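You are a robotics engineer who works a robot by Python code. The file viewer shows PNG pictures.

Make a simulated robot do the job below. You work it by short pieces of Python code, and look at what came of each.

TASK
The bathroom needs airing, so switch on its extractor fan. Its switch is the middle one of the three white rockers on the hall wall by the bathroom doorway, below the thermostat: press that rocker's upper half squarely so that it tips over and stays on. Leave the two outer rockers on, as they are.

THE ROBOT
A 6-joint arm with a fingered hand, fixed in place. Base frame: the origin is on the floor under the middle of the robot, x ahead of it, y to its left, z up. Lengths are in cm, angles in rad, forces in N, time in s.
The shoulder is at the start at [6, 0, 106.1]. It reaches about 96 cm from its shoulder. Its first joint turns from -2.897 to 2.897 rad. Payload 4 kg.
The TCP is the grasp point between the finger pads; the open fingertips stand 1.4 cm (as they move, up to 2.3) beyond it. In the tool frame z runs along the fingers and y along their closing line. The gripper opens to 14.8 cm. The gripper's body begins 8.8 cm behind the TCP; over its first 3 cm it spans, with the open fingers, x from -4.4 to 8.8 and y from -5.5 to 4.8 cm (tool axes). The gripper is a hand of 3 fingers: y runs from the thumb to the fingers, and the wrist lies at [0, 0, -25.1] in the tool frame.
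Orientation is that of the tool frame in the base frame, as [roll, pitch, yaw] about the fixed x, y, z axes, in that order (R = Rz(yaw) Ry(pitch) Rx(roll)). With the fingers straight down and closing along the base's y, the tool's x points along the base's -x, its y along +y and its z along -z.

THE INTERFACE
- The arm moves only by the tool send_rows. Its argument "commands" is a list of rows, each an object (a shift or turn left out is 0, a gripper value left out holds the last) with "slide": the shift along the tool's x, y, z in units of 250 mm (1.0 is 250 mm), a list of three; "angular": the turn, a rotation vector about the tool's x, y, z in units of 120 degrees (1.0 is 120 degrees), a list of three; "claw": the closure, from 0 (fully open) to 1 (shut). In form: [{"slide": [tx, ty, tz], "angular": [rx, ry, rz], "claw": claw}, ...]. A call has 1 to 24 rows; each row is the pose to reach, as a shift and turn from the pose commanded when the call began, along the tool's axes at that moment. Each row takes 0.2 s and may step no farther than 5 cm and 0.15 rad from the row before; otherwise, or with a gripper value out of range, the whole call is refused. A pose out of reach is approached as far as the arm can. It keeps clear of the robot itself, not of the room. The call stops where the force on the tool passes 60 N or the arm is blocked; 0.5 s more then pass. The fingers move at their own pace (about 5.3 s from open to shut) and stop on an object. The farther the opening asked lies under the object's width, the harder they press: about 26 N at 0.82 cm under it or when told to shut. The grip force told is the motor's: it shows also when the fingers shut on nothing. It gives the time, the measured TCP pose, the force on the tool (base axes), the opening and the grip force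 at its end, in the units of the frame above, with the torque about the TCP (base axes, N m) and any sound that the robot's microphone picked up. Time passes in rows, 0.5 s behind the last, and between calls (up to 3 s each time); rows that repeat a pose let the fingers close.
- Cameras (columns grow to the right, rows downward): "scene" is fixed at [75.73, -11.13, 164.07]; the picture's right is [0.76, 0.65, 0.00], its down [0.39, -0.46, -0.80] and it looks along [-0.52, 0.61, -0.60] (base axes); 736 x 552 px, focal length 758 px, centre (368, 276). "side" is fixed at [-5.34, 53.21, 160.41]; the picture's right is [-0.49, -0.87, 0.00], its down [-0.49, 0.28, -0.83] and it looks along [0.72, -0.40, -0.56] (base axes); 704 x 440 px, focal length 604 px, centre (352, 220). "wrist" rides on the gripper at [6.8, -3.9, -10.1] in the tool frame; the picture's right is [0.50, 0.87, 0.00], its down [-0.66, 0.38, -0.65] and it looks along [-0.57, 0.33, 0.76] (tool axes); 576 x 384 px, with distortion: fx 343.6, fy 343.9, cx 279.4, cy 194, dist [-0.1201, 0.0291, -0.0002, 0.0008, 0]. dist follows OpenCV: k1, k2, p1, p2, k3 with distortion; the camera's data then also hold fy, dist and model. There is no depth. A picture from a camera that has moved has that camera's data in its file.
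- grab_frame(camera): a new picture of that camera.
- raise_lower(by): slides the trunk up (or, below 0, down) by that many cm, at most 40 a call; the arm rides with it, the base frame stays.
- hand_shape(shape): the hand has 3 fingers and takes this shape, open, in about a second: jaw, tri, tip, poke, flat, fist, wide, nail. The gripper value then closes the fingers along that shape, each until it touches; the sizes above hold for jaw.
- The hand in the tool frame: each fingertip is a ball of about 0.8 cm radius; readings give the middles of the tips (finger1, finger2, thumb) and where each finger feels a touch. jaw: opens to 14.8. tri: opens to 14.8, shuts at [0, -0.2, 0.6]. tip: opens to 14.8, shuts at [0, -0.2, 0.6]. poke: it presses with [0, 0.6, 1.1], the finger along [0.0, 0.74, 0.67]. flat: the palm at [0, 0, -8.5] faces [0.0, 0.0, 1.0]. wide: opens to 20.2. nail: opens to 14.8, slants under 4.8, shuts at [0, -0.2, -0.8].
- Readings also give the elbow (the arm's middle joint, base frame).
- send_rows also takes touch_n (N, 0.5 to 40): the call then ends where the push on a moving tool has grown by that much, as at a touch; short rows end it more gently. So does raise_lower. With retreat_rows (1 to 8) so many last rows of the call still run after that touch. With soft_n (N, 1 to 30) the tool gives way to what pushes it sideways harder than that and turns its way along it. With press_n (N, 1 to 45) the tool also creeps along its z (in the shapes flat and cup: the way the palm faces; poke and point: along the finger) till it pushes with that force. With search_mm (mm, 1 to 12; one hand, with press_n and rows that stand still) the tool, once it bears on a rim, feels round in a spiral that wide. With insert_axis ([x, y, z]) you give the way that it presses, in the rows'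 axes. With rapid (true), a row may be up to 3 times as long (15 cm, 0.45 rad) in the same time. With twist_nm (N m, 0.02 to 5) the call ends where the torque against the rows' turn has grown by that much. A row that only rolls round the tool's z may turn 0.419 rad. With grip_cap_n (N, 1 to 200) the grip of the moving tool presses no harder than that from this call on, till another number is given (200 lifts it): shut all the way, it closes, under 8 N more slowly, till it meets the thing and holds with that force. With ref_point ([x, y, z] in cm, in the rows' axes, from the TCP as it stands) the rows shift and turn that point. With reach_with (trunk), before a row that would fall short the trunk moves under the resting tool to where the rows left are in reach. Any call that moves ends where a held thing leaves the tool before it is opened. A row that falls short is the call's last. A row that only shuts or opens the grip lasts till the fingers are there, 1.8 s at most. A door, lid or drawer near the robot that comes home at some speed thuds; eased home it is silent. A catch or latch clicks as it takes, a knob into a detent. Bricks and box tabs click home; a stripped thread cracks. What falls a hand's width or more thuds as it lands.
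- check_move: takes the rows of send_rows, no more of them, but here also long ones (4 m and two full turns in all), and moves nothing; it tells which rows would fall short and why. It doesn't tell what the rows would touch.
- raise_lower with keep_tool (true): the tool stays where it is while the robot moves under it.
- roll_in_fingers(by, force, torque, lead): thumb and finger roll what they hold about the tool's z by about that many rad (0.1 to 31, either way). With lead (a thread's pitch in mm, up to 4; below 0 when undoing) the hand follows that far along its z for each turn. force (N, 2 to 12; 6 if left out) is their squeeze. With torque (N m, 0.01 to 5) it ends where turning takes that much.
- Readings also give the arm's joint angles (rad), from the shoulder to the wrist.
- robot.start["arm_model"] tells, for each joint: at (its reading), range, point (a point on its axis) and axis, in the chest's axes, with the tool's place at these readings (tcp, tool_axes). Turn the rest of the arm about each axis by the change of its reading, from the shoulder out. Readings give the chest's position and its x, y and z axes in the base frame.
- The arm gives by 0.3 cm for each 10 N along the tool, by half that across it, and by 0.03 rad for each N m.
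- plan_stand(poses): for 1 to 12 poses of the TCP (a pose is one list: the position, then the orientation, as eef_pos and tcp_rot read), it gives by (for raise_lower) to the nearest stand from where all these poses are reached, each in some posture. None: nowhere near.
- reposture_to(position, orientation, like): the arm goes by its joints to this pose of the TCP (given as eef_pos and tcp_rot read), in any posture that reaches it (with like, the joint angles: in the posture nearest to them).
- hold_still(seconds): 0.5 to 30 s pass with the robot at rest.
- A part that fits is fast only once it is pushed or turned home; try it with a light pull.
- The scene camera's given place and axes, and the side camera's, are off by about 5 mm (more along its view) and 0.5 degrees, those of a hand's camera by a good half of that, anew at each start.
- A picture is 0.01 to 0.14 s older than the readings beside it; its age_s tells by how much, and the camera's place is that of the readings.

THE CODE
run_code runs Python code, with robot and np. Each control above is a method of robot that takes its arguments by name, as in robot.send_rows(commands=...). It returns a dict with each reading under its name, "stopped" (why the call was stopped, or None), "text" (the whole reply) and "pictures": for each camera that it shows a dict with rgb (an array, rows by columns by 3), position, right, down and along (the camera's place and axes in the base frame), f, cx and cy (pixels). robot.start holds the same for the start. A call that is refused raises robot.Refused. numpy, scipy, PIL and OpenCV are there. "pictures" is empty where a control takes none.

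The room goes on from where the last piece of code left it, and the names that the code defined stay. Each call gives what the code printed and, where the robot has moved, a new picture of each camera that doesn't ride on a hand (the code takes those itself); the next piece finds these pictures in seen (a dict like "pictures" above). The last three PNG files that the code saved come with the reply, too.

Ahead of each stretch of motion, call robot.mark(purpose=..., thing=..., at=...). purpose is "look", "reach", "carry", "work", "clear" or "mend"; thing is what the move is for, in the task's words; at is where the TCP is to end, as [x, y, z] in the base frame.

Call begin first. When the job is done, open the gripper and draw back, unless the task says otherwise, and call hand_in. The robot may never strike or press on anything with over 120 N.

Request:
begin()

```text
The code runs in /workdir/runs/start0.
clock: 0.0
eef_pos: [35.68, 13.52, 126.84]
tcp_rot: [3.141, 0.001, 3.142]
contact_force: [0.1, -0.3, -0.8]
ft_torque: [0.01, 0.02, 0.02]
opening: 14.79
finger_force: 0.1
shape: jaw
fingertips: [[7.17, 4.16, 0.56], [-7.09, 4.05, 0.55], [-0.02, -8.28, 0.55]]
joint angles: [-0.424, -0.047, 0.0, 1.532, -0.679, 2.033, -1.826]
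elbow: [7.67, 0.93, 145.44]
trunk travel left (down, up): [-49.2, 9.8]
chest position: [-0.07, 0.03, 106.09]
chest axes: [[1.0, 0.0004, 0.0001], [-0.0004, 1.0, -0.0006], [-0.0001, 0.0006, 1.0]]
at 0 s; pictures: scene, side
```

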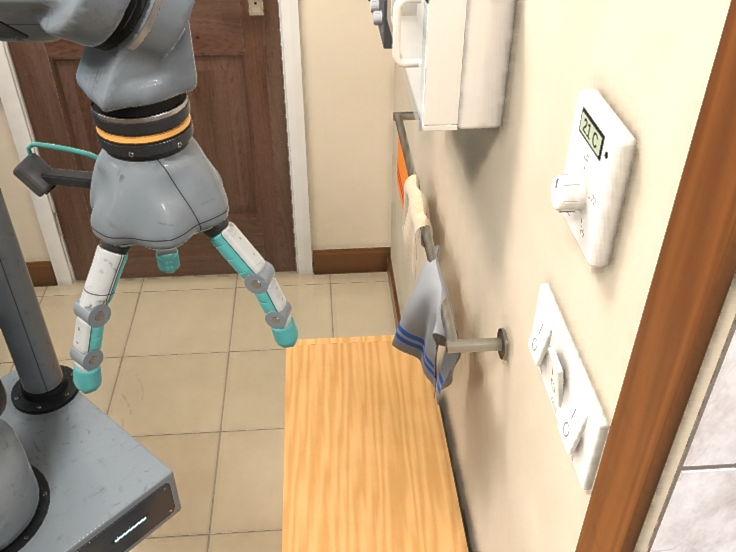

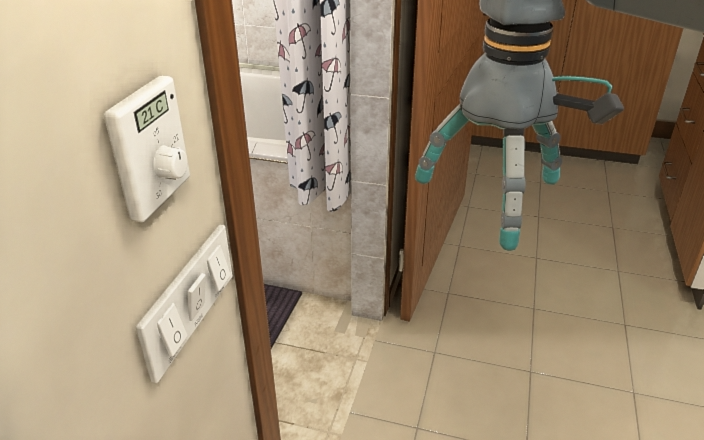

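```python
from PIL import Image
import cv2
S=robot.start
print({k:v for k,v in S.items() if k not in('pictures','text')})
P=S['pictures']
for k,p in P.items():
    print(k,{a:b for a,b in p.items() if a!='rgb'})
def crop(p,box,s,name):
    im=Image.fromarray(np.asarray(p['rgb']).astype(np.uint8)).crop(box)
    im=im.resize((im.width*s,im.height*s),Image.BICUBIC); im.save(name)
crop(P['scene'],(500,270,640,510),5,'a.png')
crop(P['side'],(120,210,250,395),6,'b.png')
w=robot.grab_frame(camera='wrist')
print(w['text'])
W=w['pictures']['wrist']
print({a:b for a,b in W.items() if a!='rgb'})
Image.fromarray(W['rgb']).save('c.png')
```

```text
{'stopped': None, 'clock': 0.0, 'eef_pos': [35.68, 13.52, 126.84], 'tcp_rot': [3.141, 0.001, 3.142], 'contact_force': [0.1, -0.3, -0.8], 'ft_torque': [0.01, 0.02, 0.02], 'opening': 14.79, 'finger_force': 0.1, 'shape': 'jaw', 'fingertips': [[7.17, 4.16, 0.56], [-7.09, 4.05, 0.55], [-0.02, -8.28, 0.55]], 'joint angles': [-0.424, -0.047, 0.0, 1.532, -0.679, 2.033, -1.826], 'elbow': [7.67, 0.93, 145.44], 'trunk travel left (down, up)': [-49.2, 9.8], 'chest position': [-0.07, 0.03, 106.09], 'chest axes': [[1.0, 0.0004, 0.0001], [-0.0004, 1.0, -0.0006], [-0.0001, 0.0006, 1.0]], 'arm_model': {'at': [-0.42394, -0.04782, 0.0, 1.5331, -0.67858, 2.03331, -1.82579], 'range': [[-2.86234, 2.86234], [-1.46608, 2.05949], [0.0, 0.0], [0.03491, 2.56563], [-2.86234, 2.86234], [-2.86234, 2.86234], [-3.00197, 3.00197]], 'point': [[6.01, -0.05, -16.55], [6.01, -0.06, 0.05], [5.5, -0.3, 11.8], [7.73, 0.69, 39.4], [16.51, 4.65, 44.0], [35.76, 13.34, 45.81], [35.77, 13.35, 38.81]], 'axis': [[-0.0001, 0.0006, -1.0], [-0.4114, 0.9114, 0.0006], [0.0, 0.0, 0.0], [-0.4114, 0.9114, 0.0006], [0.9081, 0.4099, 0.0855], [0.2191, 0.8388, -0.4984], [0.0002, 0.0021, -1.0]], 'slides':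 [False, False, False, False, False, False, False], 'tcp': [35.77, 13.39, 20.74], 'tool_axes': [[-1.0, 0.0007, -0.0002], [0.0007, 1.0, 0.0021], [0.0002, 0.0021, -1.0]]}}
scene {'position': array([ 75.73, -11.13, 164.07]), 'right': array([0.7586, 0.6515, 0.    ]), 'down': array([ 0.3915, -0.4559, -0.7993]), 'along': array([-0.5208,  0.6064, -0.6009]), 'f': 758.3, 'cx': 368.0, 'cy': 276.0, 'age_s': 0.128}
wrist {'position': array([ 28.79,   9.53, 136.91]), 'right': array([-4.992e-01,  8.665e-01, -3.000e-04]), 'down': array([0.6552, 0.3777, 0.6543]), 'along': array([ 0.567 ,  0.3264, -0.7563]), 'f': 343.6, 'cx': 279.4, 'cy': 194.0, 'fy': 343.9, 'dist': array([-0.1201,  0.0291, -0.0002,  0.0008,  0.    ]), 'model': 'radial', 'age_s': 0.119}
side {'position': array([ -5.34,  53.21, 160.41]), 'right': array([-0.4891, -0.8723,  0.    ]), 'down': array([-0.4923,  0.276 , -0.8255]), 'along': array([ 0.7201, -0.4037, -0.5644]), 'f': 604.4, 'cx': 352.0, 'cy': 220.0, 'age_s': 0.129}
taken
{'position': array([ 28.79,   9.53, 136.91]), 'right': array([-4.992e-01,  8.665e-01, -3.000e-04]), 'down': array([0.6552, 0.3777, 0.6543]), 'along': array([ 0.567 ,  0.3264, -0.7563]), 'f': 343.6, 'cx': 279.4, 'cy': 194.0, 'fy': 343.9, 'dist': array([-0.1201,  0.0291, -0.0002,  0.0008,  0.    ]), 'model': 'radial', 'age_s': 0.119}
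at 0 s; pictures: a.png, b.png, c.png
```

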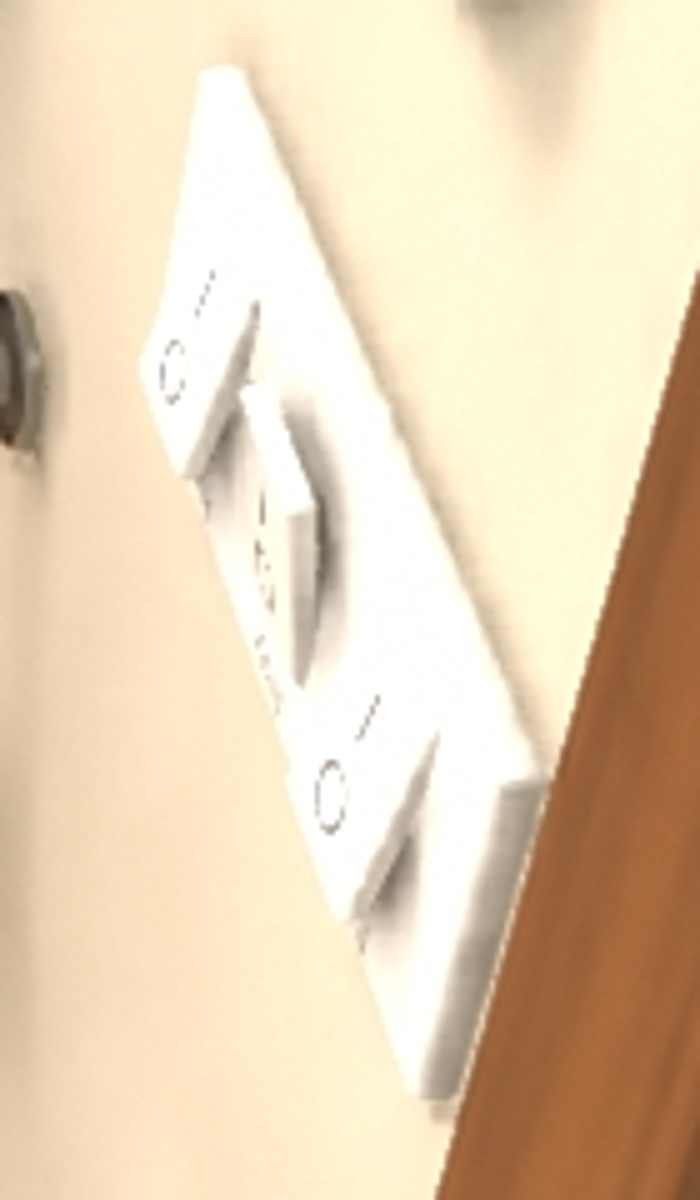

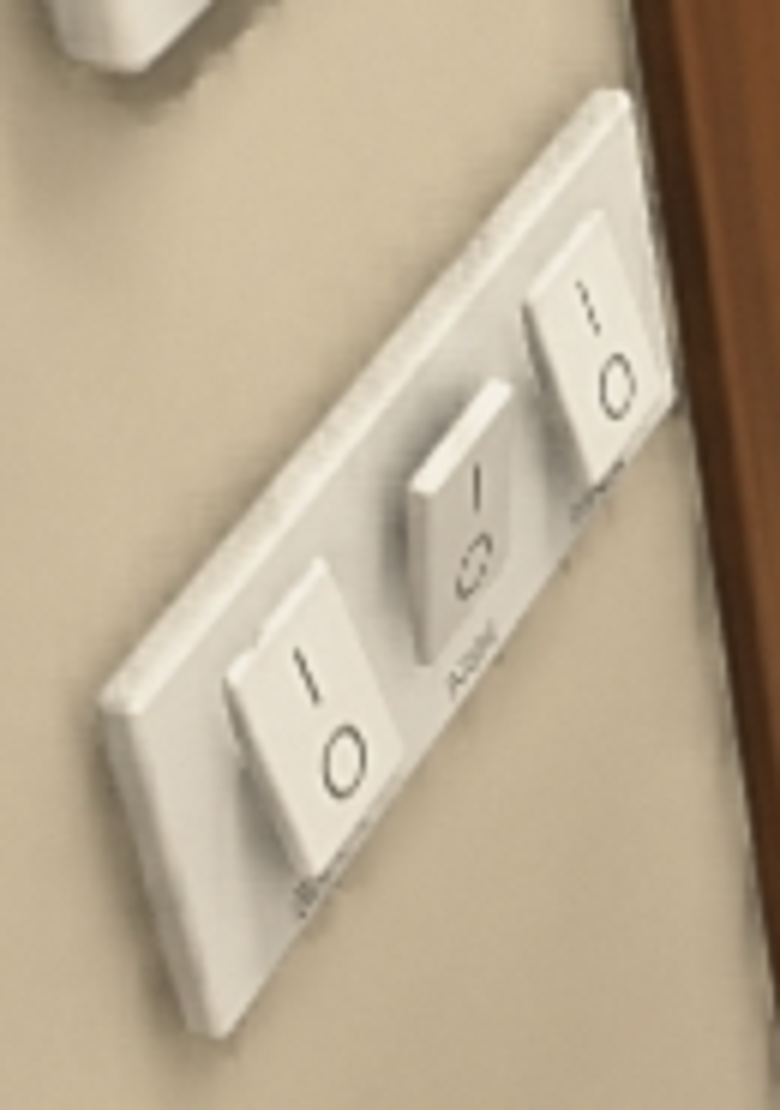

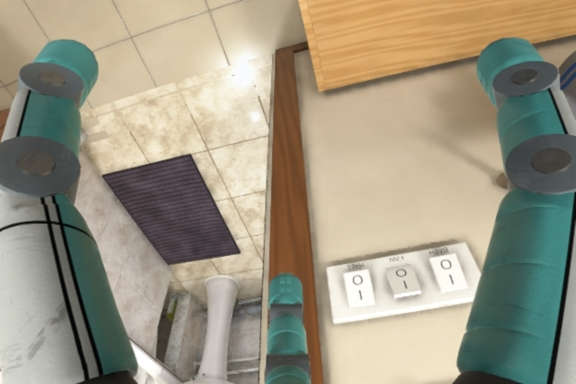

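```python
crop(W,(315,230,495,335),7,'c.png')
crop(P['side'],(175,260,220,335),14,'b.png')
crop(P['scene'],(535,335,580,420),12,'a.png')
```

```text
at 0 s; pictures: c.png, b.png, a.png
```

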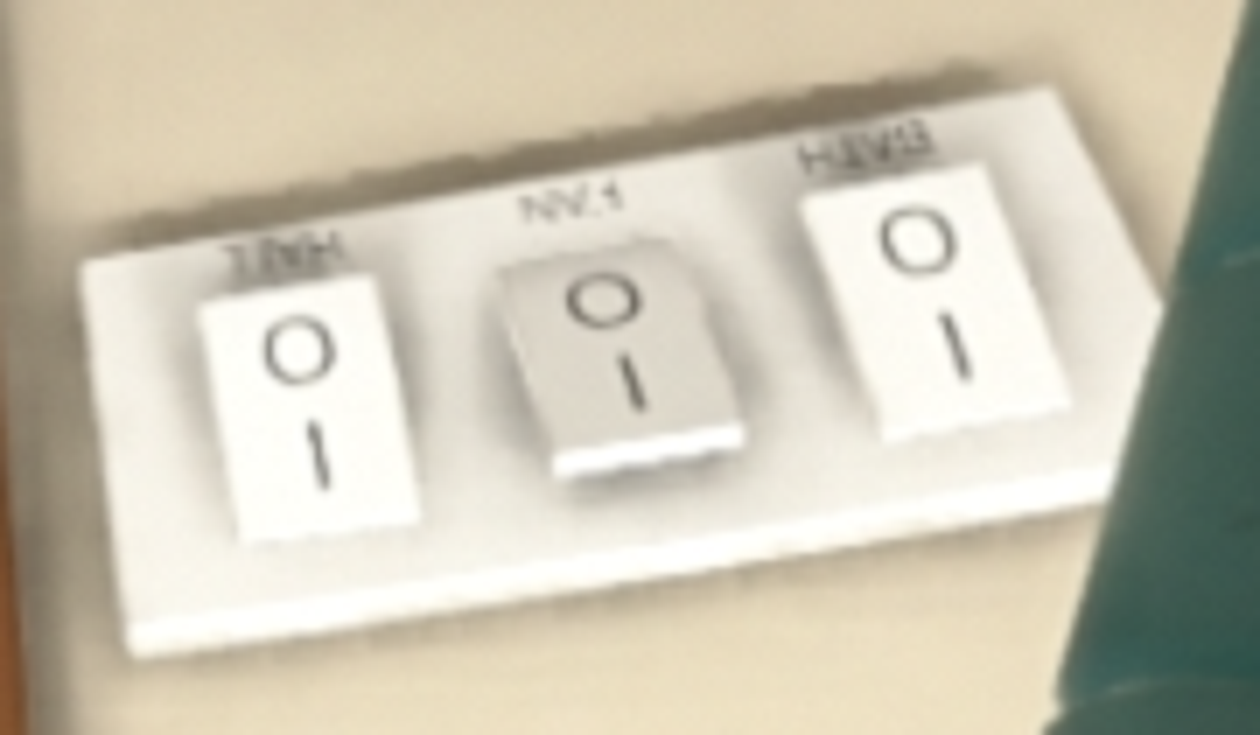

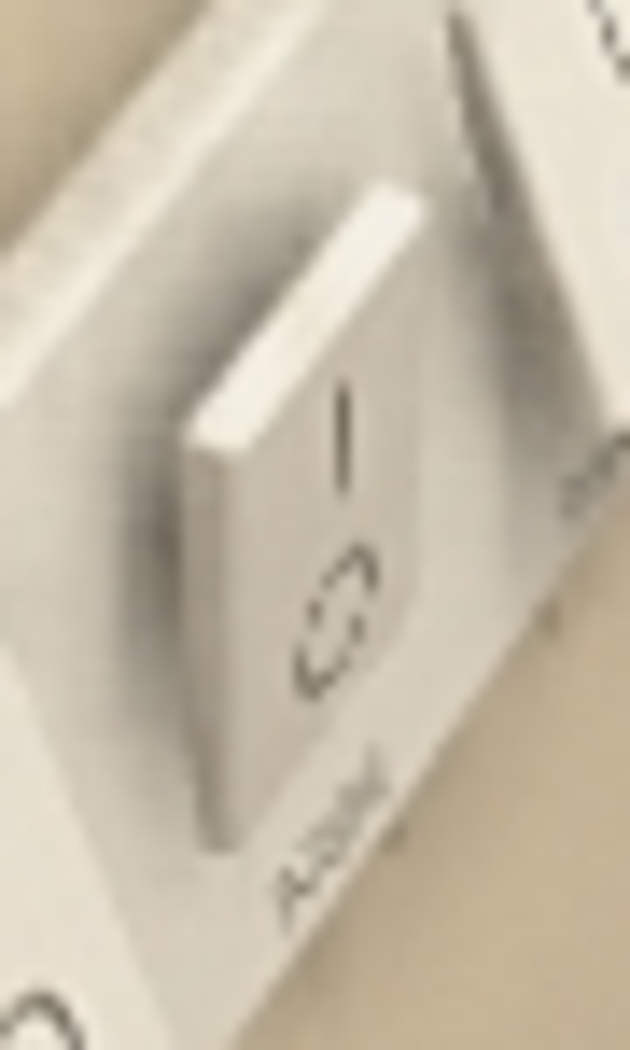

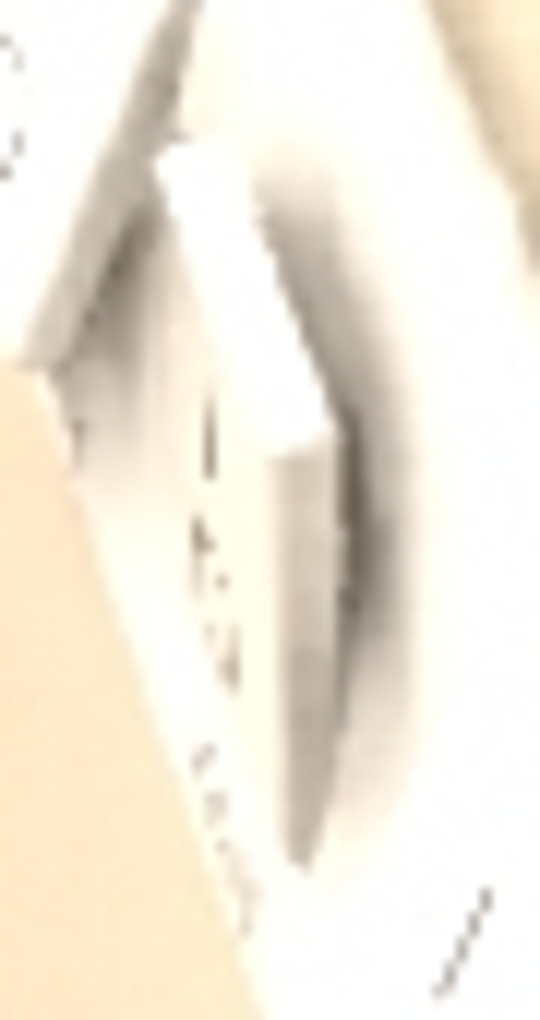

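```python
def ray(p,uv):
    u,v=uv
    if 'dist' in p:
        K=np.array([[p['f'],0,p['cx']],[0,p['fy'],p['cy']],[0,0,1]])
        x,y=cv2.undistortPoints(np.array([[[u,v]]],float),K,np.array(p['dist']))[0,0]
    else: x,y=(u-p['cx'])/p['f'],(v-p['cy'])/p['f']
    d=np.array(p['along'])+x*np.array(p['right'])+y*np.array(p['down'])
    return np.array(p['position'],float),d/np.linalg.norm(d)
def proj(p,X):
    d=np.array(X,float)-p['position']; c=np.array([d@p['right'],d@p['down'],d@p['along']])
    if 'dist' in p:
        K=np.array([[p['f'],0,p['cx']],[0,p['fy'],p['cy']],[0,0,1]])
        return cv2.projectPoints(c[None],np.zeros(3),np.zeros(3),K,np.array(p['dist']))[0][0,0]
    return np.array([p['cx']+p['f']*c[0]/c[2],p['cy']+p['f']*c[1]/c[2]])
def tri(rs):
    A=sum(np.eye(3)-np.outer(d,d) for o,d in rs); b=sum((np.eye(3)-np.outer(d,d))@o for o,d in rs)
    X=np.linalg.solve(A,b)
    return X,[round(float(np.linalg.norm(np.cross(X-o,d))),2) for o,d in rs]
sd14=lambda x,y:ray(P['side'],(175+x/14,260+y/14)); sd6=lambda x,y:ray(P['side'],(120+x/6,210+y/6))
sc12=lambda x,y:ray(P['scene'],(535+x/12,335+y/12)); sc5=lambda x,y:ray(P['scene'],(500+x/5,270+y/5))
wr=lambda x,y:ray(W,(315+x/7,230+y/7))
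F={'midTopH':[sd14(428,208),sc12(275,455),wr(553,455)],
'midTopB':[sd14(236,455),sc12(155,160),wr(738,422)],
'midI':[sd14(343,437),sc12(210,435),wr(632,383)],
'midO':[sd14(337,622),sc12(215,600),wr(603,300)],
'HI':[sd6(587,308),sc5(368,718),wr(318,456)],
'HO':[sd6(617,386),sc5(331,797),wr(300,350)],
'BI':[sd6(306,676),sc5(205,293),wr(955,346)],
'BO':[sd6(344,764),sc5(173,372),wr(918,240)],
'pHT':[sd6(628,95),sc5(502,785),wr(125,628)],
'pHB':[sc5(422,1098),wr(80,265)],
'pBT':[sd6(135,712),sc5(203,70)],
'pBB':[sd6(225,1037),wr(1050,85)],
'knob':[ray(P['side'],(177,163)),ray(P['scene'],(556,193))],
'thermTopH':[ray(P['side'],(172,78)),ray(P['scene'],(622,145))],
'thermBotH':[ray(P['side'],(190,174)),ray(P['scene'],(592,266))],
}
X={}
for k,r in F.items():
    X[k],e=tri(r); print(k,X[k].round(2),e, [tri([r[i],r[j]])[0].round(2) for i,j in((0,1),(0,2),(1,2))] if len(r)==3 else '')
```

```text
midTopH [ 54.67  41.05 112.45] [0.53, 0.44, 0.44] [array([ 54.9 ,  40.83, 112.26]), array([ 53.88,  40.77, 112.98]), array([ 54.9 ,  41.7 , 112.16])]
midTopB [ 52.21  43.47 112.47] [0.47, 0.39, 0.37] [array([ 52.41,  43.3 , 112.29]), array([ 51.59,  43.21, 112.89]), array([ 52.4 ,  44.08, 112.21])]
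midI [ 53.56  42.36 111.11] [0.51, 0.46, 0.51] [array([ 53.84,  42.11, 110.89]), array([ 52.74,  42.08, 111.73]), array([ 53.77,  43.09, 110.74])]
midO [ 53.77  42.68 108.96] [0.53, 0.43, 0.43] [array([ 53.99,  42.47, 108.76]), array([ 53.02,  42.39, 109.52]), array([ 54.  ,  43.35, 108.63])]
HI [ 58.05  38.45 111.28] [0.52, 0.4, 0.47] [array([ 58.25,  38.21, 111.07]), array([ 57.19,  38.22, 111.87]), array([ 58.29,  39.  , 111.04])]
HO [ 57.76  38.17 109.14] [0.55, 0.43, 0.49] [array([ 57.98,  37.92, 108.94]), array([ 56.84,  37.93, 109.8 ]), array([ 58.02,  38.8 , 108.81])]
BI [ 49.55  46.92 111.35] [0.46, 0.43, 0.41] [array([ 49.78,  46.75, 111.15]), array([ 48.92,  46.62, 111.81]), array([ 49.7 ,  47.65, 111.02])]
BO [ 49.25  46.66 109.14] [0.49, 0.44, 0.43] [array([ 49.48,  46.48, 108.91]), array([ 48.61,  46.35, 109.65]), array([ 49.42,  47.4 , 108.78])]
pHT [ 61.46  35.98 113.98] [0.51, 0.41, 0.45] [array([ 61.69,  35.72, 113.85]), array([ 60.48,  35.76, 114.55]), array([ 61.73,  36.56, 113.71])]
pHB [ 61.83  36.59 105.05] [0.22, 0.22] 
pBT [ 47.34  50.08 113.92] [0.38, 0.38] 
pBB [ 46.48  49.87 105.96] [0.2, 0.2] 
knob [ 51.06  42.32 130.34] [0.17, 0.17] 
thermTopH [ 56.5   40.27 137.38] [0.35, 0.35] 
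thermBotH [ 56.2   40.25 125.99] [0.36, 0.36]
at 0 s; pictures: none, as the robot has not moved
```

```python
from scipy.spatial.transform import Rotation as Rot
from PIL import ImageDraw
def pose(r): return np.array(r['eef_pos'],float),Rot.from_euler('xyz',r['tcp_rot']).as_matrix()
p0,R0=pose(S)
tips=[p0+R0@np.array(t) for t in S['fingertips']]
def over(p,pts,box,s,name,rad=0.8):
    im=Image.fromarray(np.asarray(p['rgb']).astype(np.uint8)).crop(box)
    im=im.resize((im.width*s,im.height*s),Image.BICUBIC); d=ImageDraw.Draw(im)
    for X_ in pts:
        u=(proj(p,X_)-box[:2])*s; r=rad*p['f']/((np.array(X_)-p['position'])@p['along'])*s
        d.ellipse([u[0]-r,u[1]-r,u[0]+r,u[1]+r],outline='red'); d.ellipse([u[0]-1,u[1]-1,u[0]+1,u[1]+1],fill='red')
        print(name,u.round(1),round(r,1))
    im.save(name)
over(P['scene'],tips,(60,230,320,410),5,'a.png')
over(P['side'],tips,(400,140,580,265),7,'b.png')
over(W,tips,(0,0,576,384),2,'c.png')
```

```text
a.png [541.7 147.4] 46.8
a.png [1122.6  508.1] 53.0
a.png [143.4 731.1] 56.7
b.png [717.6 684.6] 58.4
b.png [132.2 227.8] 49.6
b.png [1014.8  232.6] 49.6
c.png [999.7 139.1] 52.1
c.png [558.6 580.7] 29.6
c.png [122.1 141.2] 52.1
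at 0 s; pictures: a.png, b.png, c.png
```

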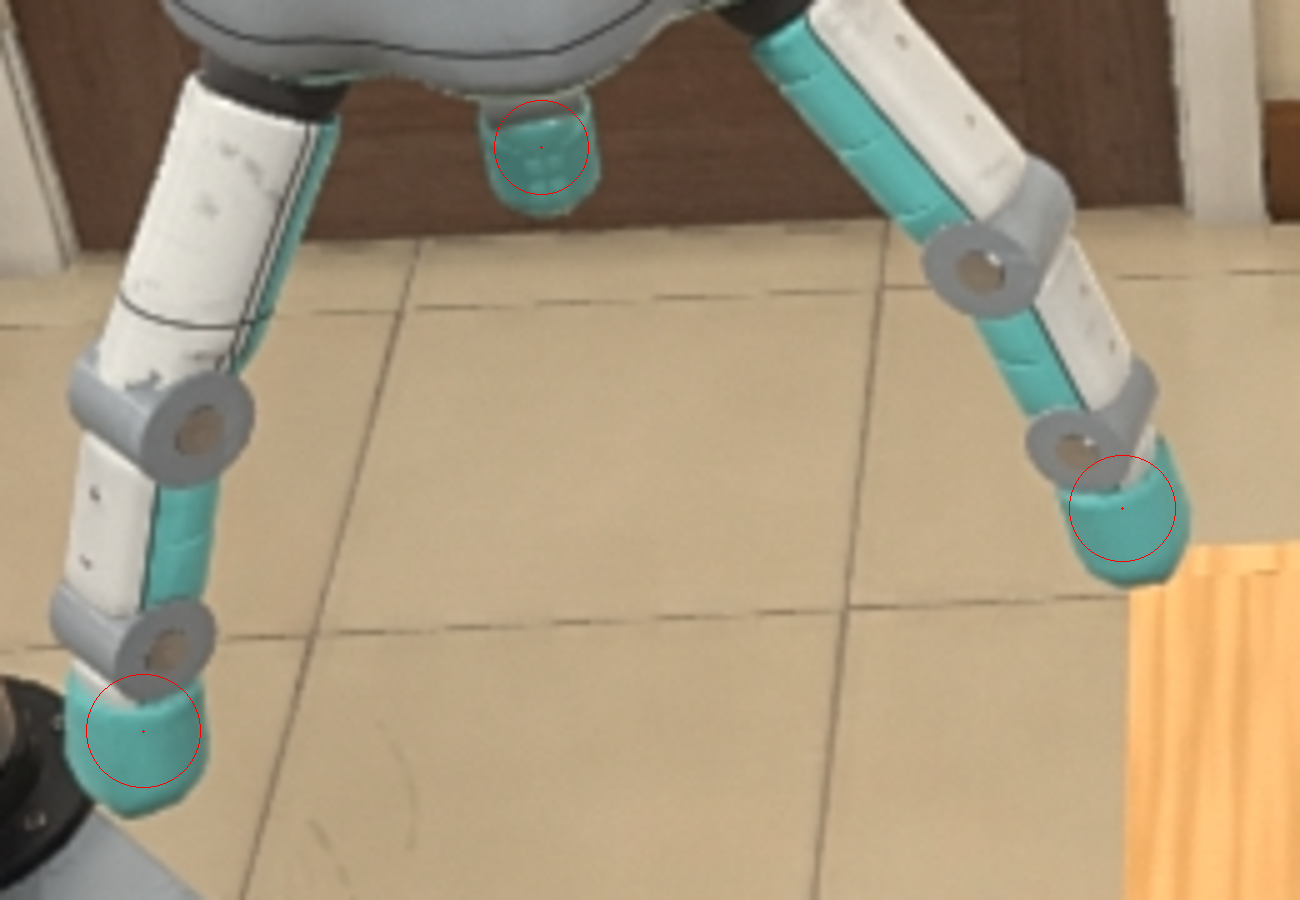

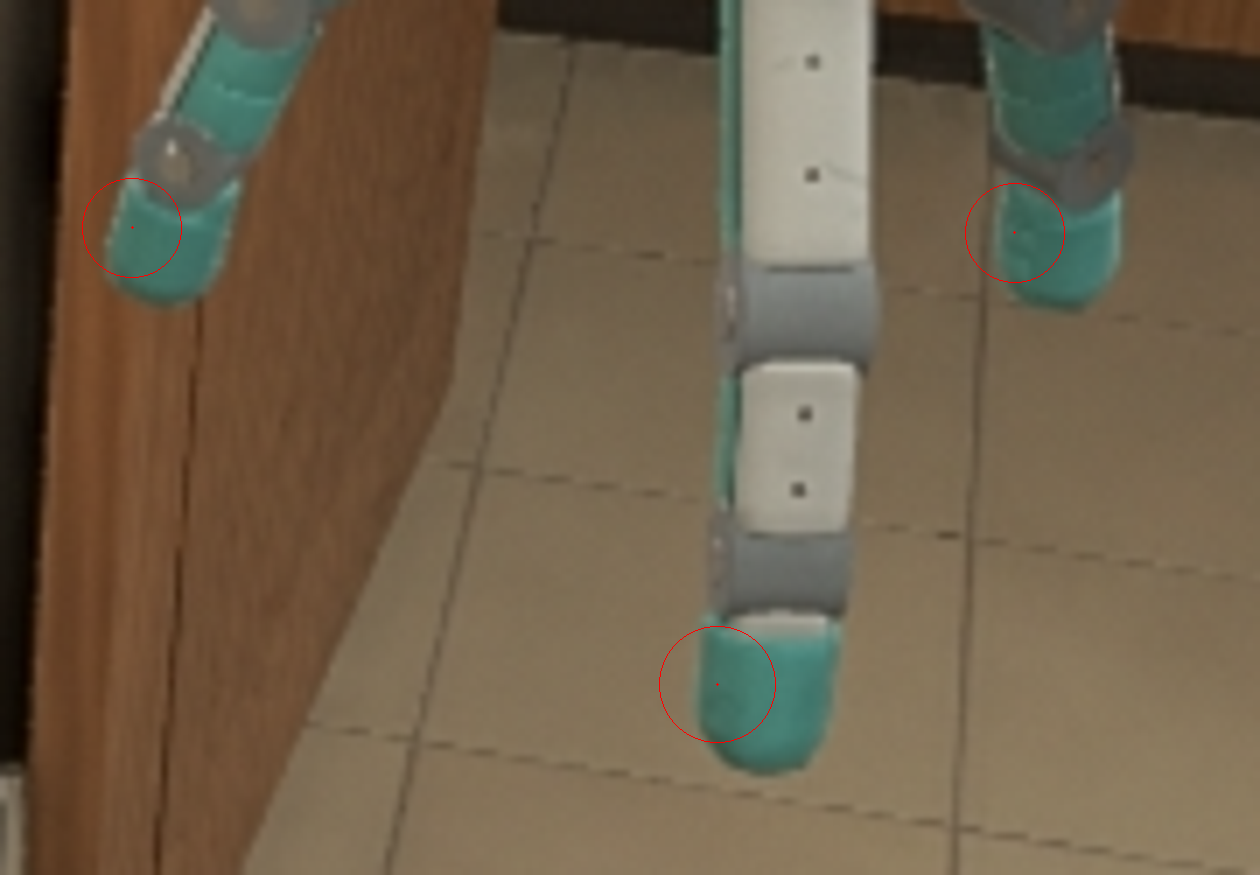

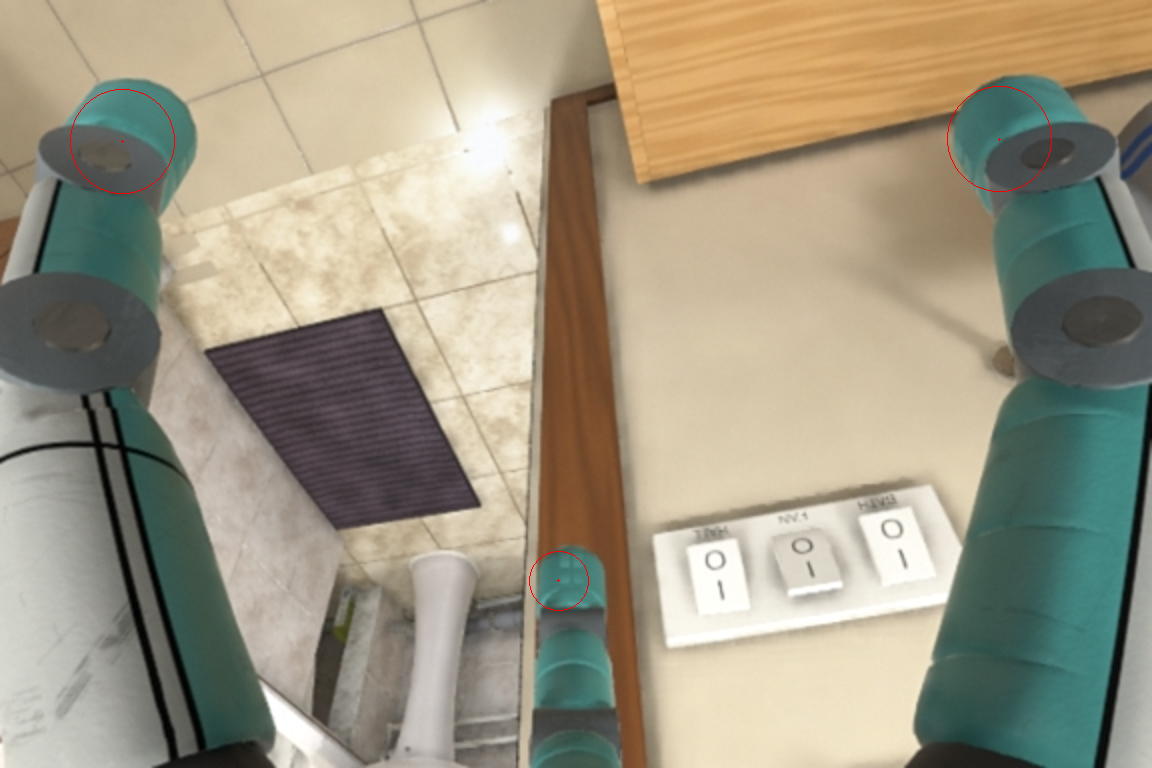

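```python
robot.mark(purpose='reach',thing='middle rocker (extractor fan switch)',at=[49.9,38.7,111.8])
r1=robot.hand_shape(shape='poke'); print(r1['text'])
W1=robot.grab_frame(camera='wrist')['pictures']['wrist']; crop(W1,(0,0,576,384),2,'c.png')
```

```text
clock: 1.6
eef_pos: [35.65, 13.52, 126.83]
tcp_rot: [-3.141, 0.001, 3.142]
contact_force: [0.3, 0.0, 0.3]
ft_torque: [-0.04, 0.01, -0.04]
opening: 0.0
finger_force: 0.0
shape: poke
fingertips: [[1.47, 0.92, -3.0], [-1.56, 0.94, -3.07], [0.06, 0.38, 0.52]]
joint angles: [-0.426, -0.049, 0.0, 1.534, -0.679, 2.033, -1.826]
elbow: [7.67, 0.93, 145.44]
trunk travel left (down, up): [-49.2, 9.8]
chest position: [-0.07, 0.03, 106.09]
chest axes: [[1.0, 0.0, 0.0001], [0.0, 1.0, -0.0006], [-0.0001, 0.0006, 1.0]]
at 2 s; pictures: scene, side, c.png
```

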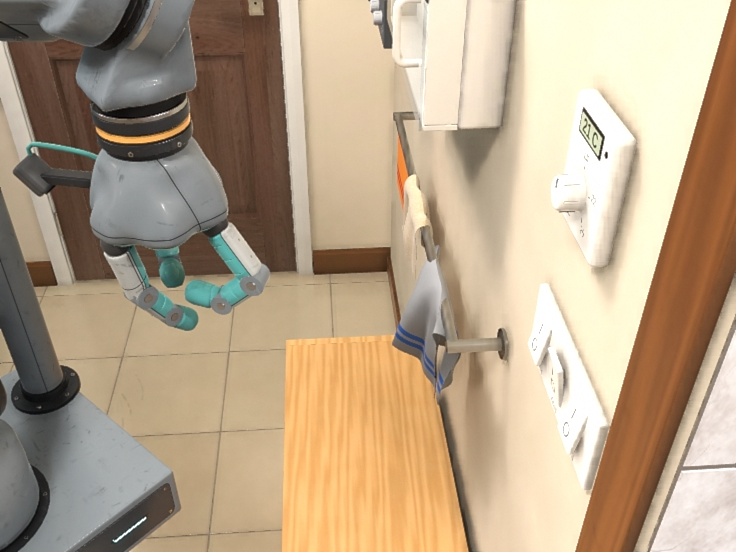

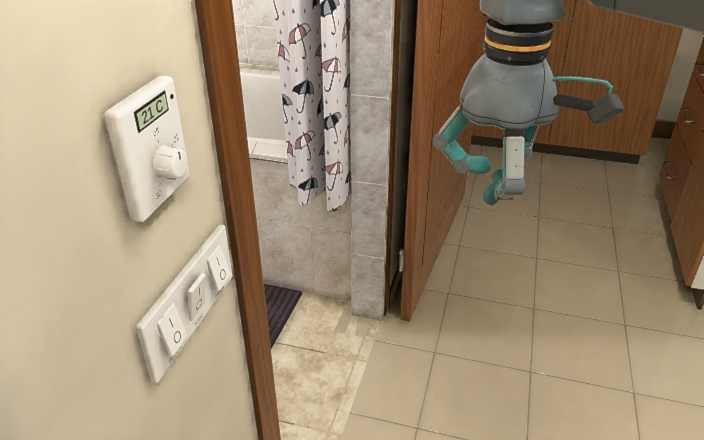

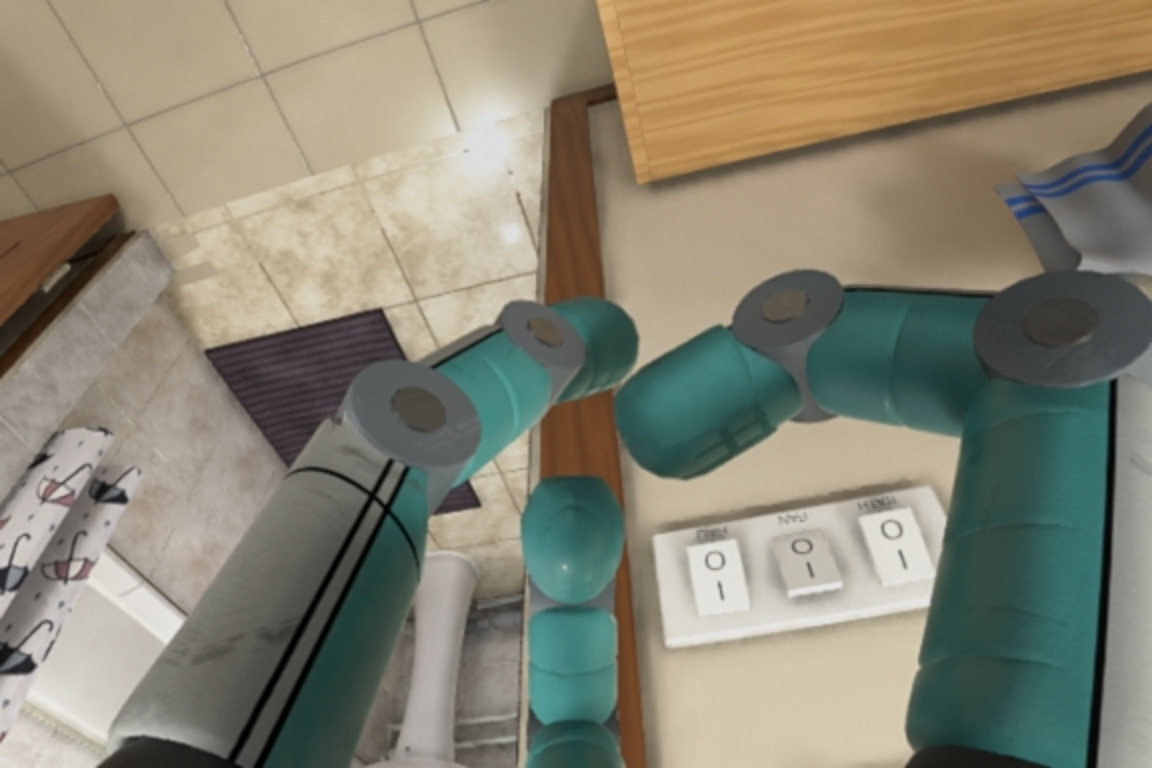

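```python
from scipy.optimize import least_squares
from scipy.spatial.transform import Slerp
P1=seen
p1,R1=pose(r1)
crop(P1['scene'],(90,210,280,340),6,'a.png'); crop(P1['side'],(420,100,550,215),8,'b.png')
M=S['arm_model']; q0=np.array(M['at'])
def fk(q):
    R=np.eye(3); t=np.zeros(3)
    for i in range(7):
        a=np.array(M['axis'][i]); 
        if not a.any(): continue
        Ri=Rot.from_rotvec(a/np.linalg.norm(a)*(q[i]-q0[i])).as_matrix(); c=np.array(M['point'][i])
        t=t+R@(c-Ri@c); R=R@Ri
    return t+R@np.array(M['tcp']),R@np.array(M['tool_axes']).T
def ik(p,R,q,ch):
    def f(x):
        a,b=fk(x); return np.r_[(a+ch-p),30*Rot.from_matrix(b@R.T).as_rotvec(),x[2]]
    s=least_squares(f,q); return s.x,s.cost
n=np.array([1,1,0])/2**.5; Z=np.array([0,0,1.]); lat=np.cross(Z,n)
def Rt(deg):
    a=np.radians(deg); z=np.cos(a)*n-np.sin(a)*Z; y=np.sin(a)*n+np.cos(a)*Z
    return np.c_[np.cross(y,z),y,z]
T=np.array([53.6,42.4,111.4]); tip=np.array([0.03,0.38,0.53])
np.set_printoptions(suppress=True,precision=2)
for tilt in (30,):
  for dz in (0,-15,-22,-30):
    ch=np.array(S['chest position'])+dz*Z; Rg=Rt(tilt); pg=T-5*n-Rg@tip; ps=p1+dz*Z
    sl=Slerp([0,1],Rot.from_matrix([R1,Rg])); q=q0.copy(); print(tilt,dz)
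    for i,s in enumerate(np.linspace(0,1,21)):
        q,c=ik(ps+(pg-ps)*s,sl(s).as_matrix(),q,ch)
        if i%4==0: print('  ',q,round(c,4))
    for d in (2.5,5):
        q,c=ik(pg+d*n,Rg,q,ch); print('   press',q,round(c,4))
print('bench',tri([ray(P['scene'],(501,345)),ray(W,(503,180))]))
```

```text
30 0
   [-0.43 -0.05 -0.    1.53 -0.68  2.03 -1.82] 0.0
   [-0.43 -0.05  0.    1.65 -0.36  1.64 -1.51] 0.0
   [-0.45 -0.05 -0.    1.8  -0.07  1.22 -1.26] 0.0
   [-0.5  -0.01 -0.    1.95  0.24  0.77 -1.1 ] 0.0
   [-0.58  0.07 -0.    2.08  0.84  0.31 -1.27] 0.0
   [-0.68  0.22  0.    2.15  2.74  0.33 -2.97] 0.0
   press [-0.69  0.27  0.    2.07  2.74  0.3  -2.95] 0.0
   press [-0.7   0.32  0.    1.99  2.73  0.26 -2.91] 0.0
30 -15
   [-0.43 -0.05 -0.    1.53 -0.68  2.03 -1.82] 0.0
   [-0.43 -0.04 -0.    1.55 -0.41  1.77 -1.55] 0.0
   [-0.45 -0.04 -0.    1.6  -0.17  1.45 -1.29] 0.0
   [-0.5  -0.04  0.    1.69  0.04  1.09 -1.04] 0.0
   [-0.58 -0.01  0.    1.78  0.22  0.68 -0.8 ] 0.0
   [-0.68  0.05 -0.    1.84  0.34  0.26 -0.51] 0.0
   press [-0.69  0.11  0.    1.76  0.29  0.27 -0.47] 0.0
   press [-0.7   0.18 -0.    1.68  0.24  0.29 -0.43] 0.0
30 -22
   [-0.43 -0.05 -0.    1.53 -0.68  2.03 -1.82] 0.0
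   [-0.43 -0.03  0.    1.49 -0.44  1.83 -1.57] 0.0
   [-0.45 -0.03 -0.    1.5  -0.22  1.56 -1.31] 0.0
   [-0.5  -0.03 -0.    1.54 -0.04  1.24 -1.04] 0.0
   [-0.58 -0.01  0.    1.6   0.09  0.88 -0.75] 0.0
   [-0.68  0.04  0.    1.63  0.08  0.5  -0.37] 0.0
   press [-0.69  0.1   0.    1.56  0.06  0.52 -0.35] 0.0
   press [-0.7   0.16  0.    1.47  0.04  0.54 -0.34] 0.0
30 -30
   [-0.43 -0.05 -0.    1.53 -0.68  2.03 -1.82] 0.0
   [-0.43 -0.02  0.    1.43 -0.48  1.9  -1.6 ] 0.0
   [-0.45 -0.    0.    1.37 -0.29  1.7  -1.34] 0.0
   [-0.5   0.01 -0.    1.35 -0.13  1.43 -1.06] 0.0
   [-0.58  0.03 -0.    1.35 -0.04  1.13 -0.75] 0.0
   [-0.68  0.07 -0.    1.34 -0.07  0.81 -0.37] 0.0
   press [-0.69  0.14  0.    1.25 -0.09  0.83 -0.36] 0.0
   press [-0.7   0.21 -0.    1.15 -0.11  0.86 -0.36] 0.0
bench (array([39.49, 58.67, 94.51]), [0.23, 0.23])
at 2 s; pictures: a.png, b.png
```

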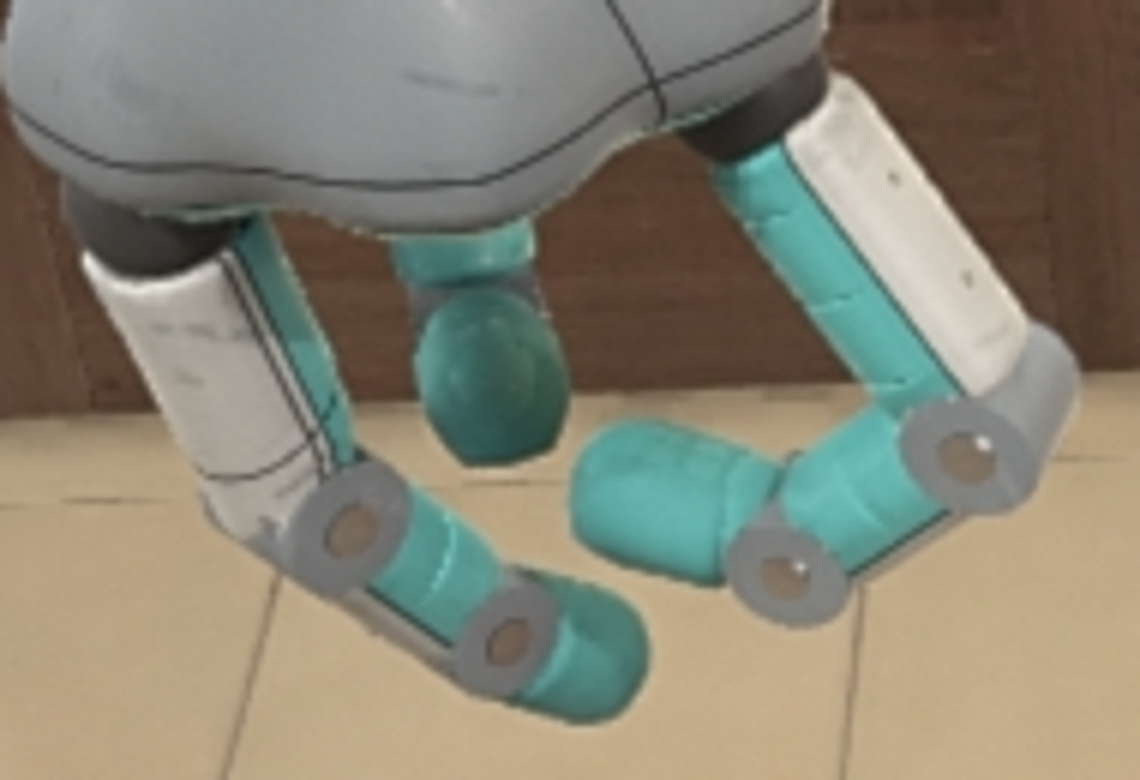

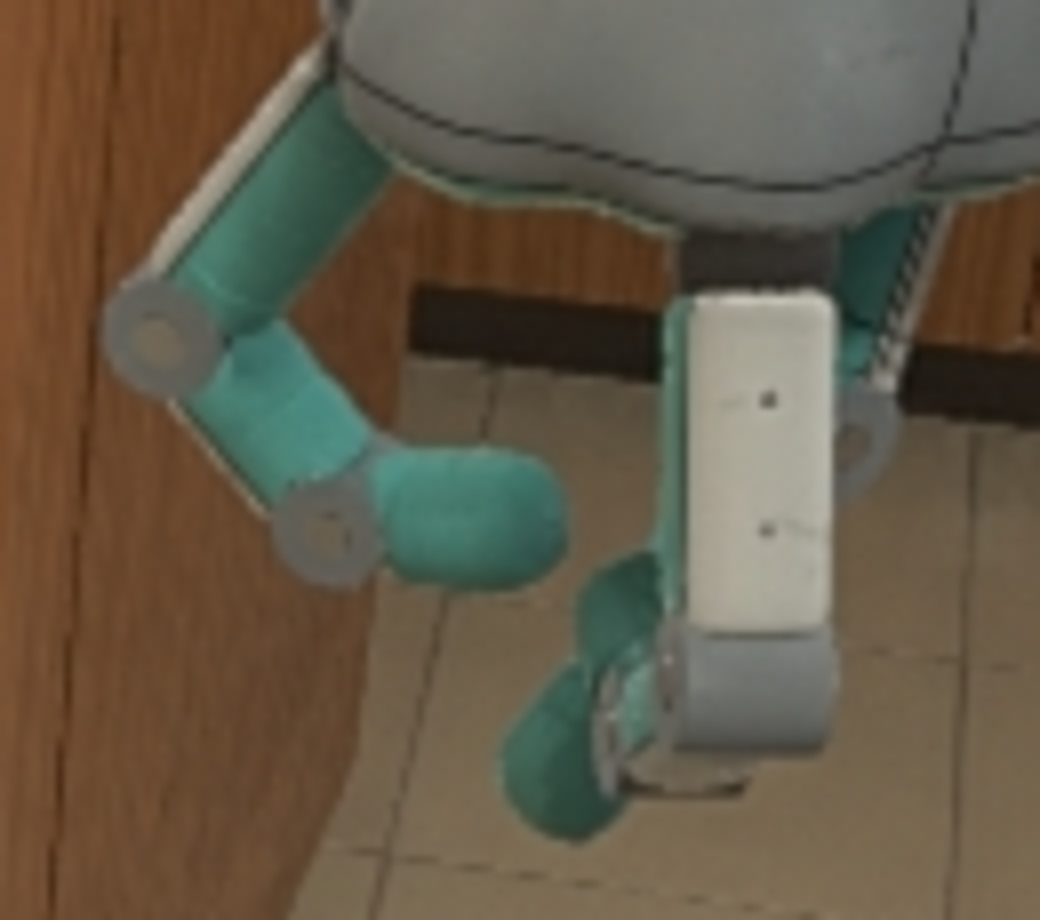

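```python
def sc(x,y): return ray(P1['scene'],(90+x/6,210+y/6-1))
def sd(x,y): return ray(P1['side'],(420+x/8-6.3,100+y/8-2))
for nm,rs in {'PIP':[sc(990,420),sd(185,335)],'DIP':[sc(805,540),sd(350,525)],'tip2':[sc(630,490),sd(505,518)],'thumb':[sc(585,660),sd(565,775)]}.items():
    Xk,e=tri(rs); k=R1.T@(Xk-p1); print(nm,k,e,[round(float((Rt(t)@(k-tip))@n),2) for t in (20,25,30,48)], (Rt(30)@(k-tip))[2])
o,d=ray(W,(322,91)); print('bench corner',o+d*((68-o@n)/(d@n)))
for k in X: print(k, round(X[k]@n,2), round(X[k]@lat,2), round(X[k][2],2))
```

```text
PIP [-5.42  3.21 -4.1 ] [0.03, 0.03] [-3.39, -3.0, -2.6, -1.0] 4.765882252114861
DIP [-3.22  1.87 -1.91] [0.03, 0.03] [-1.79, -1.58, -1.37, -0.53] 2.5144960344854685
tip2 [-1.49  0.67 -2.53] [0.07, 0.07] [-2.78, -2.65, -2.51, -1.83] 1.786033564493061
thumb [-0.1   0.39  0.8 ] [0.01, 0.01] [0.25, 0.25, 0.24, 0.18] -0.12660122406940968
bench corner [57.03 39.14 48.73]
midTopH 67.68 -9.63 112.45
midTopB 67.66 -6.18 112.47
midI 67.83 -7.92 111.11
midO 68.2 -7.85 108.96
HI 68.23 -13.86 111.28
HO 67.83 -13.85 109.14
BI 68.21 -1.86 111.35
BO 67.82 -1.84 109.14
pHT 68.9 -18.02 113.98
pHB 69.59 -17.84 105.05
pBT 68.88 1.94 113.92
pBB 68.13 2.4 105.96
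knob 66.03 -6.17 130.34
thermTopH 68.43 -11.48 137.38
thermBotH 68.2 -11.28 125.99
at 2 s; pictures: none, as the robot has not moved
```

```python
def rows_to(ps,Rs,pg,Rg,N,ease=True):
    dv=Rs.T@(pg-ps); rv=Rot.from_matrix(Rs.T@Rg).as_rotvec(); out=[]
    for i in range(1,N+1):
        s=i/N
        if ease: s=0.35*s+0.65*(0.5-0.5*np.cos(np.pi*s))
        out.append({'slide':(dv*s/25).tolist(),'angular':(rv*s/np.radians(120)).tolist()})
    return out
Rg=Rt(30); pg=T-4.8*n-Rg@tip
robot.mark(purpose='reach',thing='middle rocker (extractor fan switch)',at=pg.round(1).tolist())
r2=robot.raise_lower(by=-16); print(r2['text'])
p2,R2=pose(r2)
W2=robot.grab_frame(camera='wrist')['pictures']['wrist']
rows=rows_to(p2,R2,pg,Rg,14)
c=robot.check_move(commands=rows); print(c['text']); print({k:v for k,v in c.items() if k not in('text','pictures')})
crop(W2,(0,0,576,384),2,'b.png')
```

```text
clock: 4.0
eef_pos: [35.67, 13.63, 110.87]
tcp_rot: [3.141, 0.003, 3.142]
contact_force: [0.1, -0.8, -0.1]
ft_torque: [0.02, 0.03, -0.01]
opening: 0.0
finger_force: 0.1
shape: poke
fingertips: [[1.63, 0.99, -3.17], [-1.67, 0.97, -3.19], [-0.09, -0.06, 0.62]]
joint angles: [-0.422, -0.047, 0.0, 1.531, -0.681, 2.035, -1.829]
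elbow: [7.74, 0.59, 129.51]
trunk travel left (down, up): [-33.2, 25.8]
chest position: [-0.0, -0.02, 90.16]
chest axes: [[1.0, 0.0, 0.0001], [0.0, 1.0, -0.0006], [-0.0001, 0.0006, 1.0]]
every row is in reach
fingertips at the last pose, as now bent (base frame): [[47.1, 37.8, 113.7], [49.5, 35.5, 113.7], [50.2, 38.7, 111.0]]
{'stopped': None, 'every row is in reach': '', 'fingertips at the last pose, as now bent (base frame)': [[47.1, 37.8, 113.7], [49.5, 35.5, 113.7], [50.2, 38.7, 111.0]]}
at 4 s; pictures: scene, side, b.png
```

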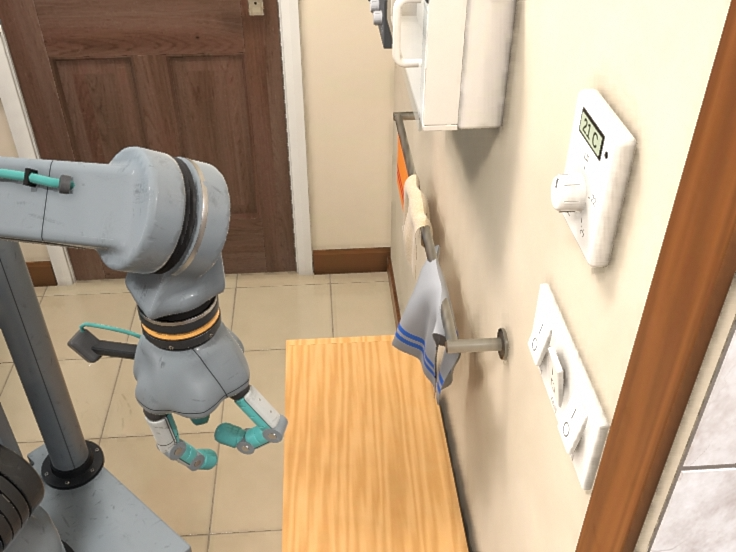

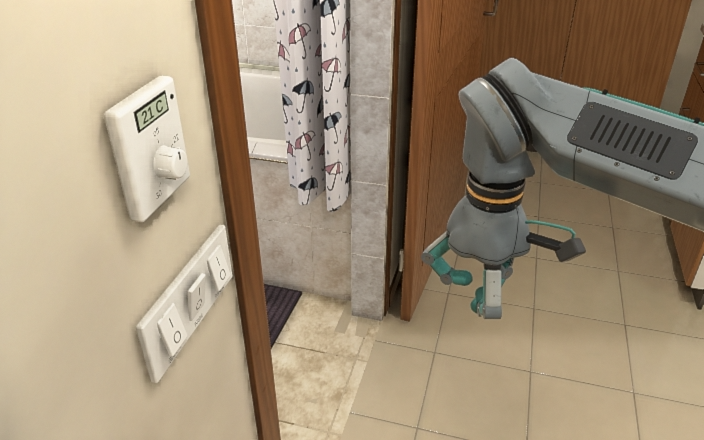

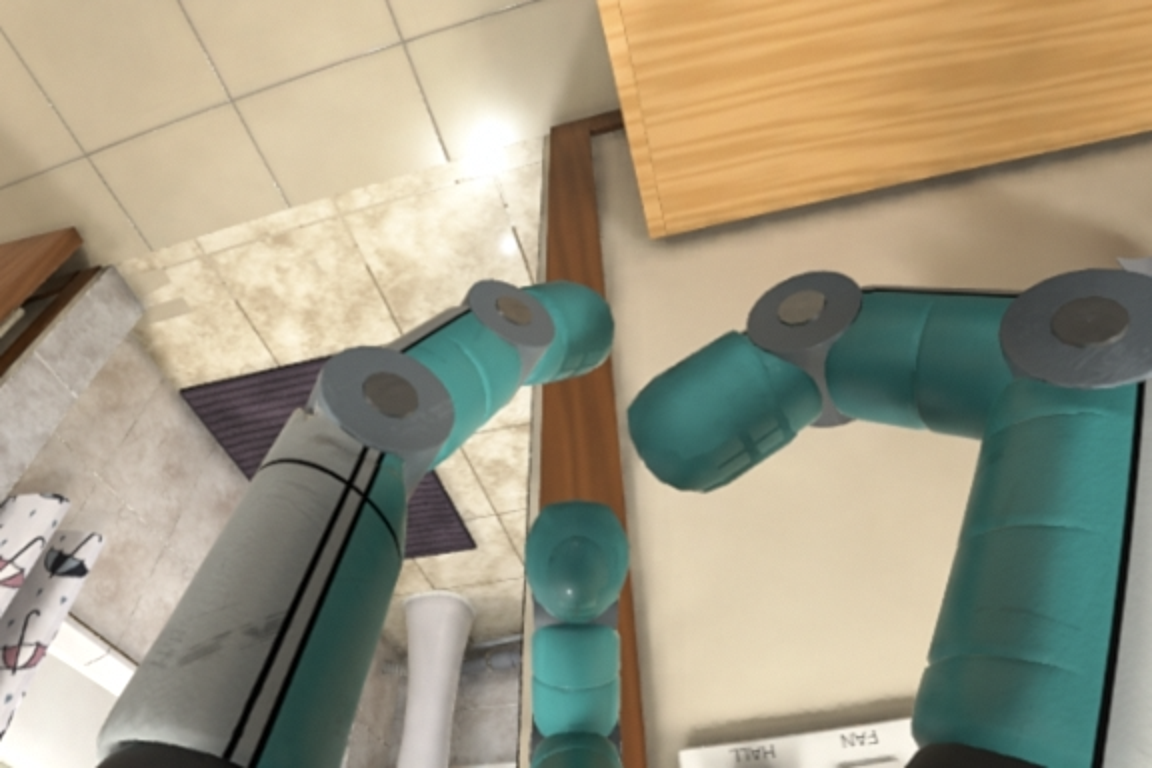

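```python
tip=np.array([0,0,0.6]); pg=T-4.0*n-Rg@tip
robot.mark(purpose='reach',thing='middle rocker (extractor fan switch)',at=pg.round(1).tolist())
r3=robot.send_rows(commands=rows_to(p2,R2,pg,Rg,14)); print(r3['text']); print(pg, Rot.from_matrix(Rg).as_euler('xyz'))
p3,R3=pose(r3)
W3=robot.grab_frame(camera='wrist')['pictures']['wrist']
over(W3,[p3+R3@tip,T],(0,0,576,384),2,'c.png')
```

```text
clock: 8.0
eef_pos: [50.41, 39.01, 111.62]
tcp_rot: [2.094, 0.0, 2.357]
contact_force: [0.5, -0.5, 0.5]
ft_torque: [-0.01, 0.0, 0.0]
opening: 0.0
finger_force: 0.1
shape: poke
fingertips: [[1.63, 0.99, -3.17], [-1.67, 0.97, -3.19], [-0.09, -0.06, 0.62]]
joint angles: [-0.679, 0.07, 0.0, 1.777, 0.284, 0.307, -0.482]
elbow: [10.93, 4.25, 128.88]
joints allow a turn about the tool's z of: [3.491, -2.618]
trunk travel left (down, up): [-33.2, 25.8]
chest position: [0.01, -0.0, 90.17]
chest axes: [[1.0, 0.0, 0.0], [0.0, 1.0, -0.0008], [0.0, 0.0008, 1.0]]
[ 50.4  39.2 111.7] [2.09 0.   2.36]
c.png [560.9 331.6] 41.5
c.png [639.6 276.6] 33.2
at 8 s; pictures: scene, side, c.png
```

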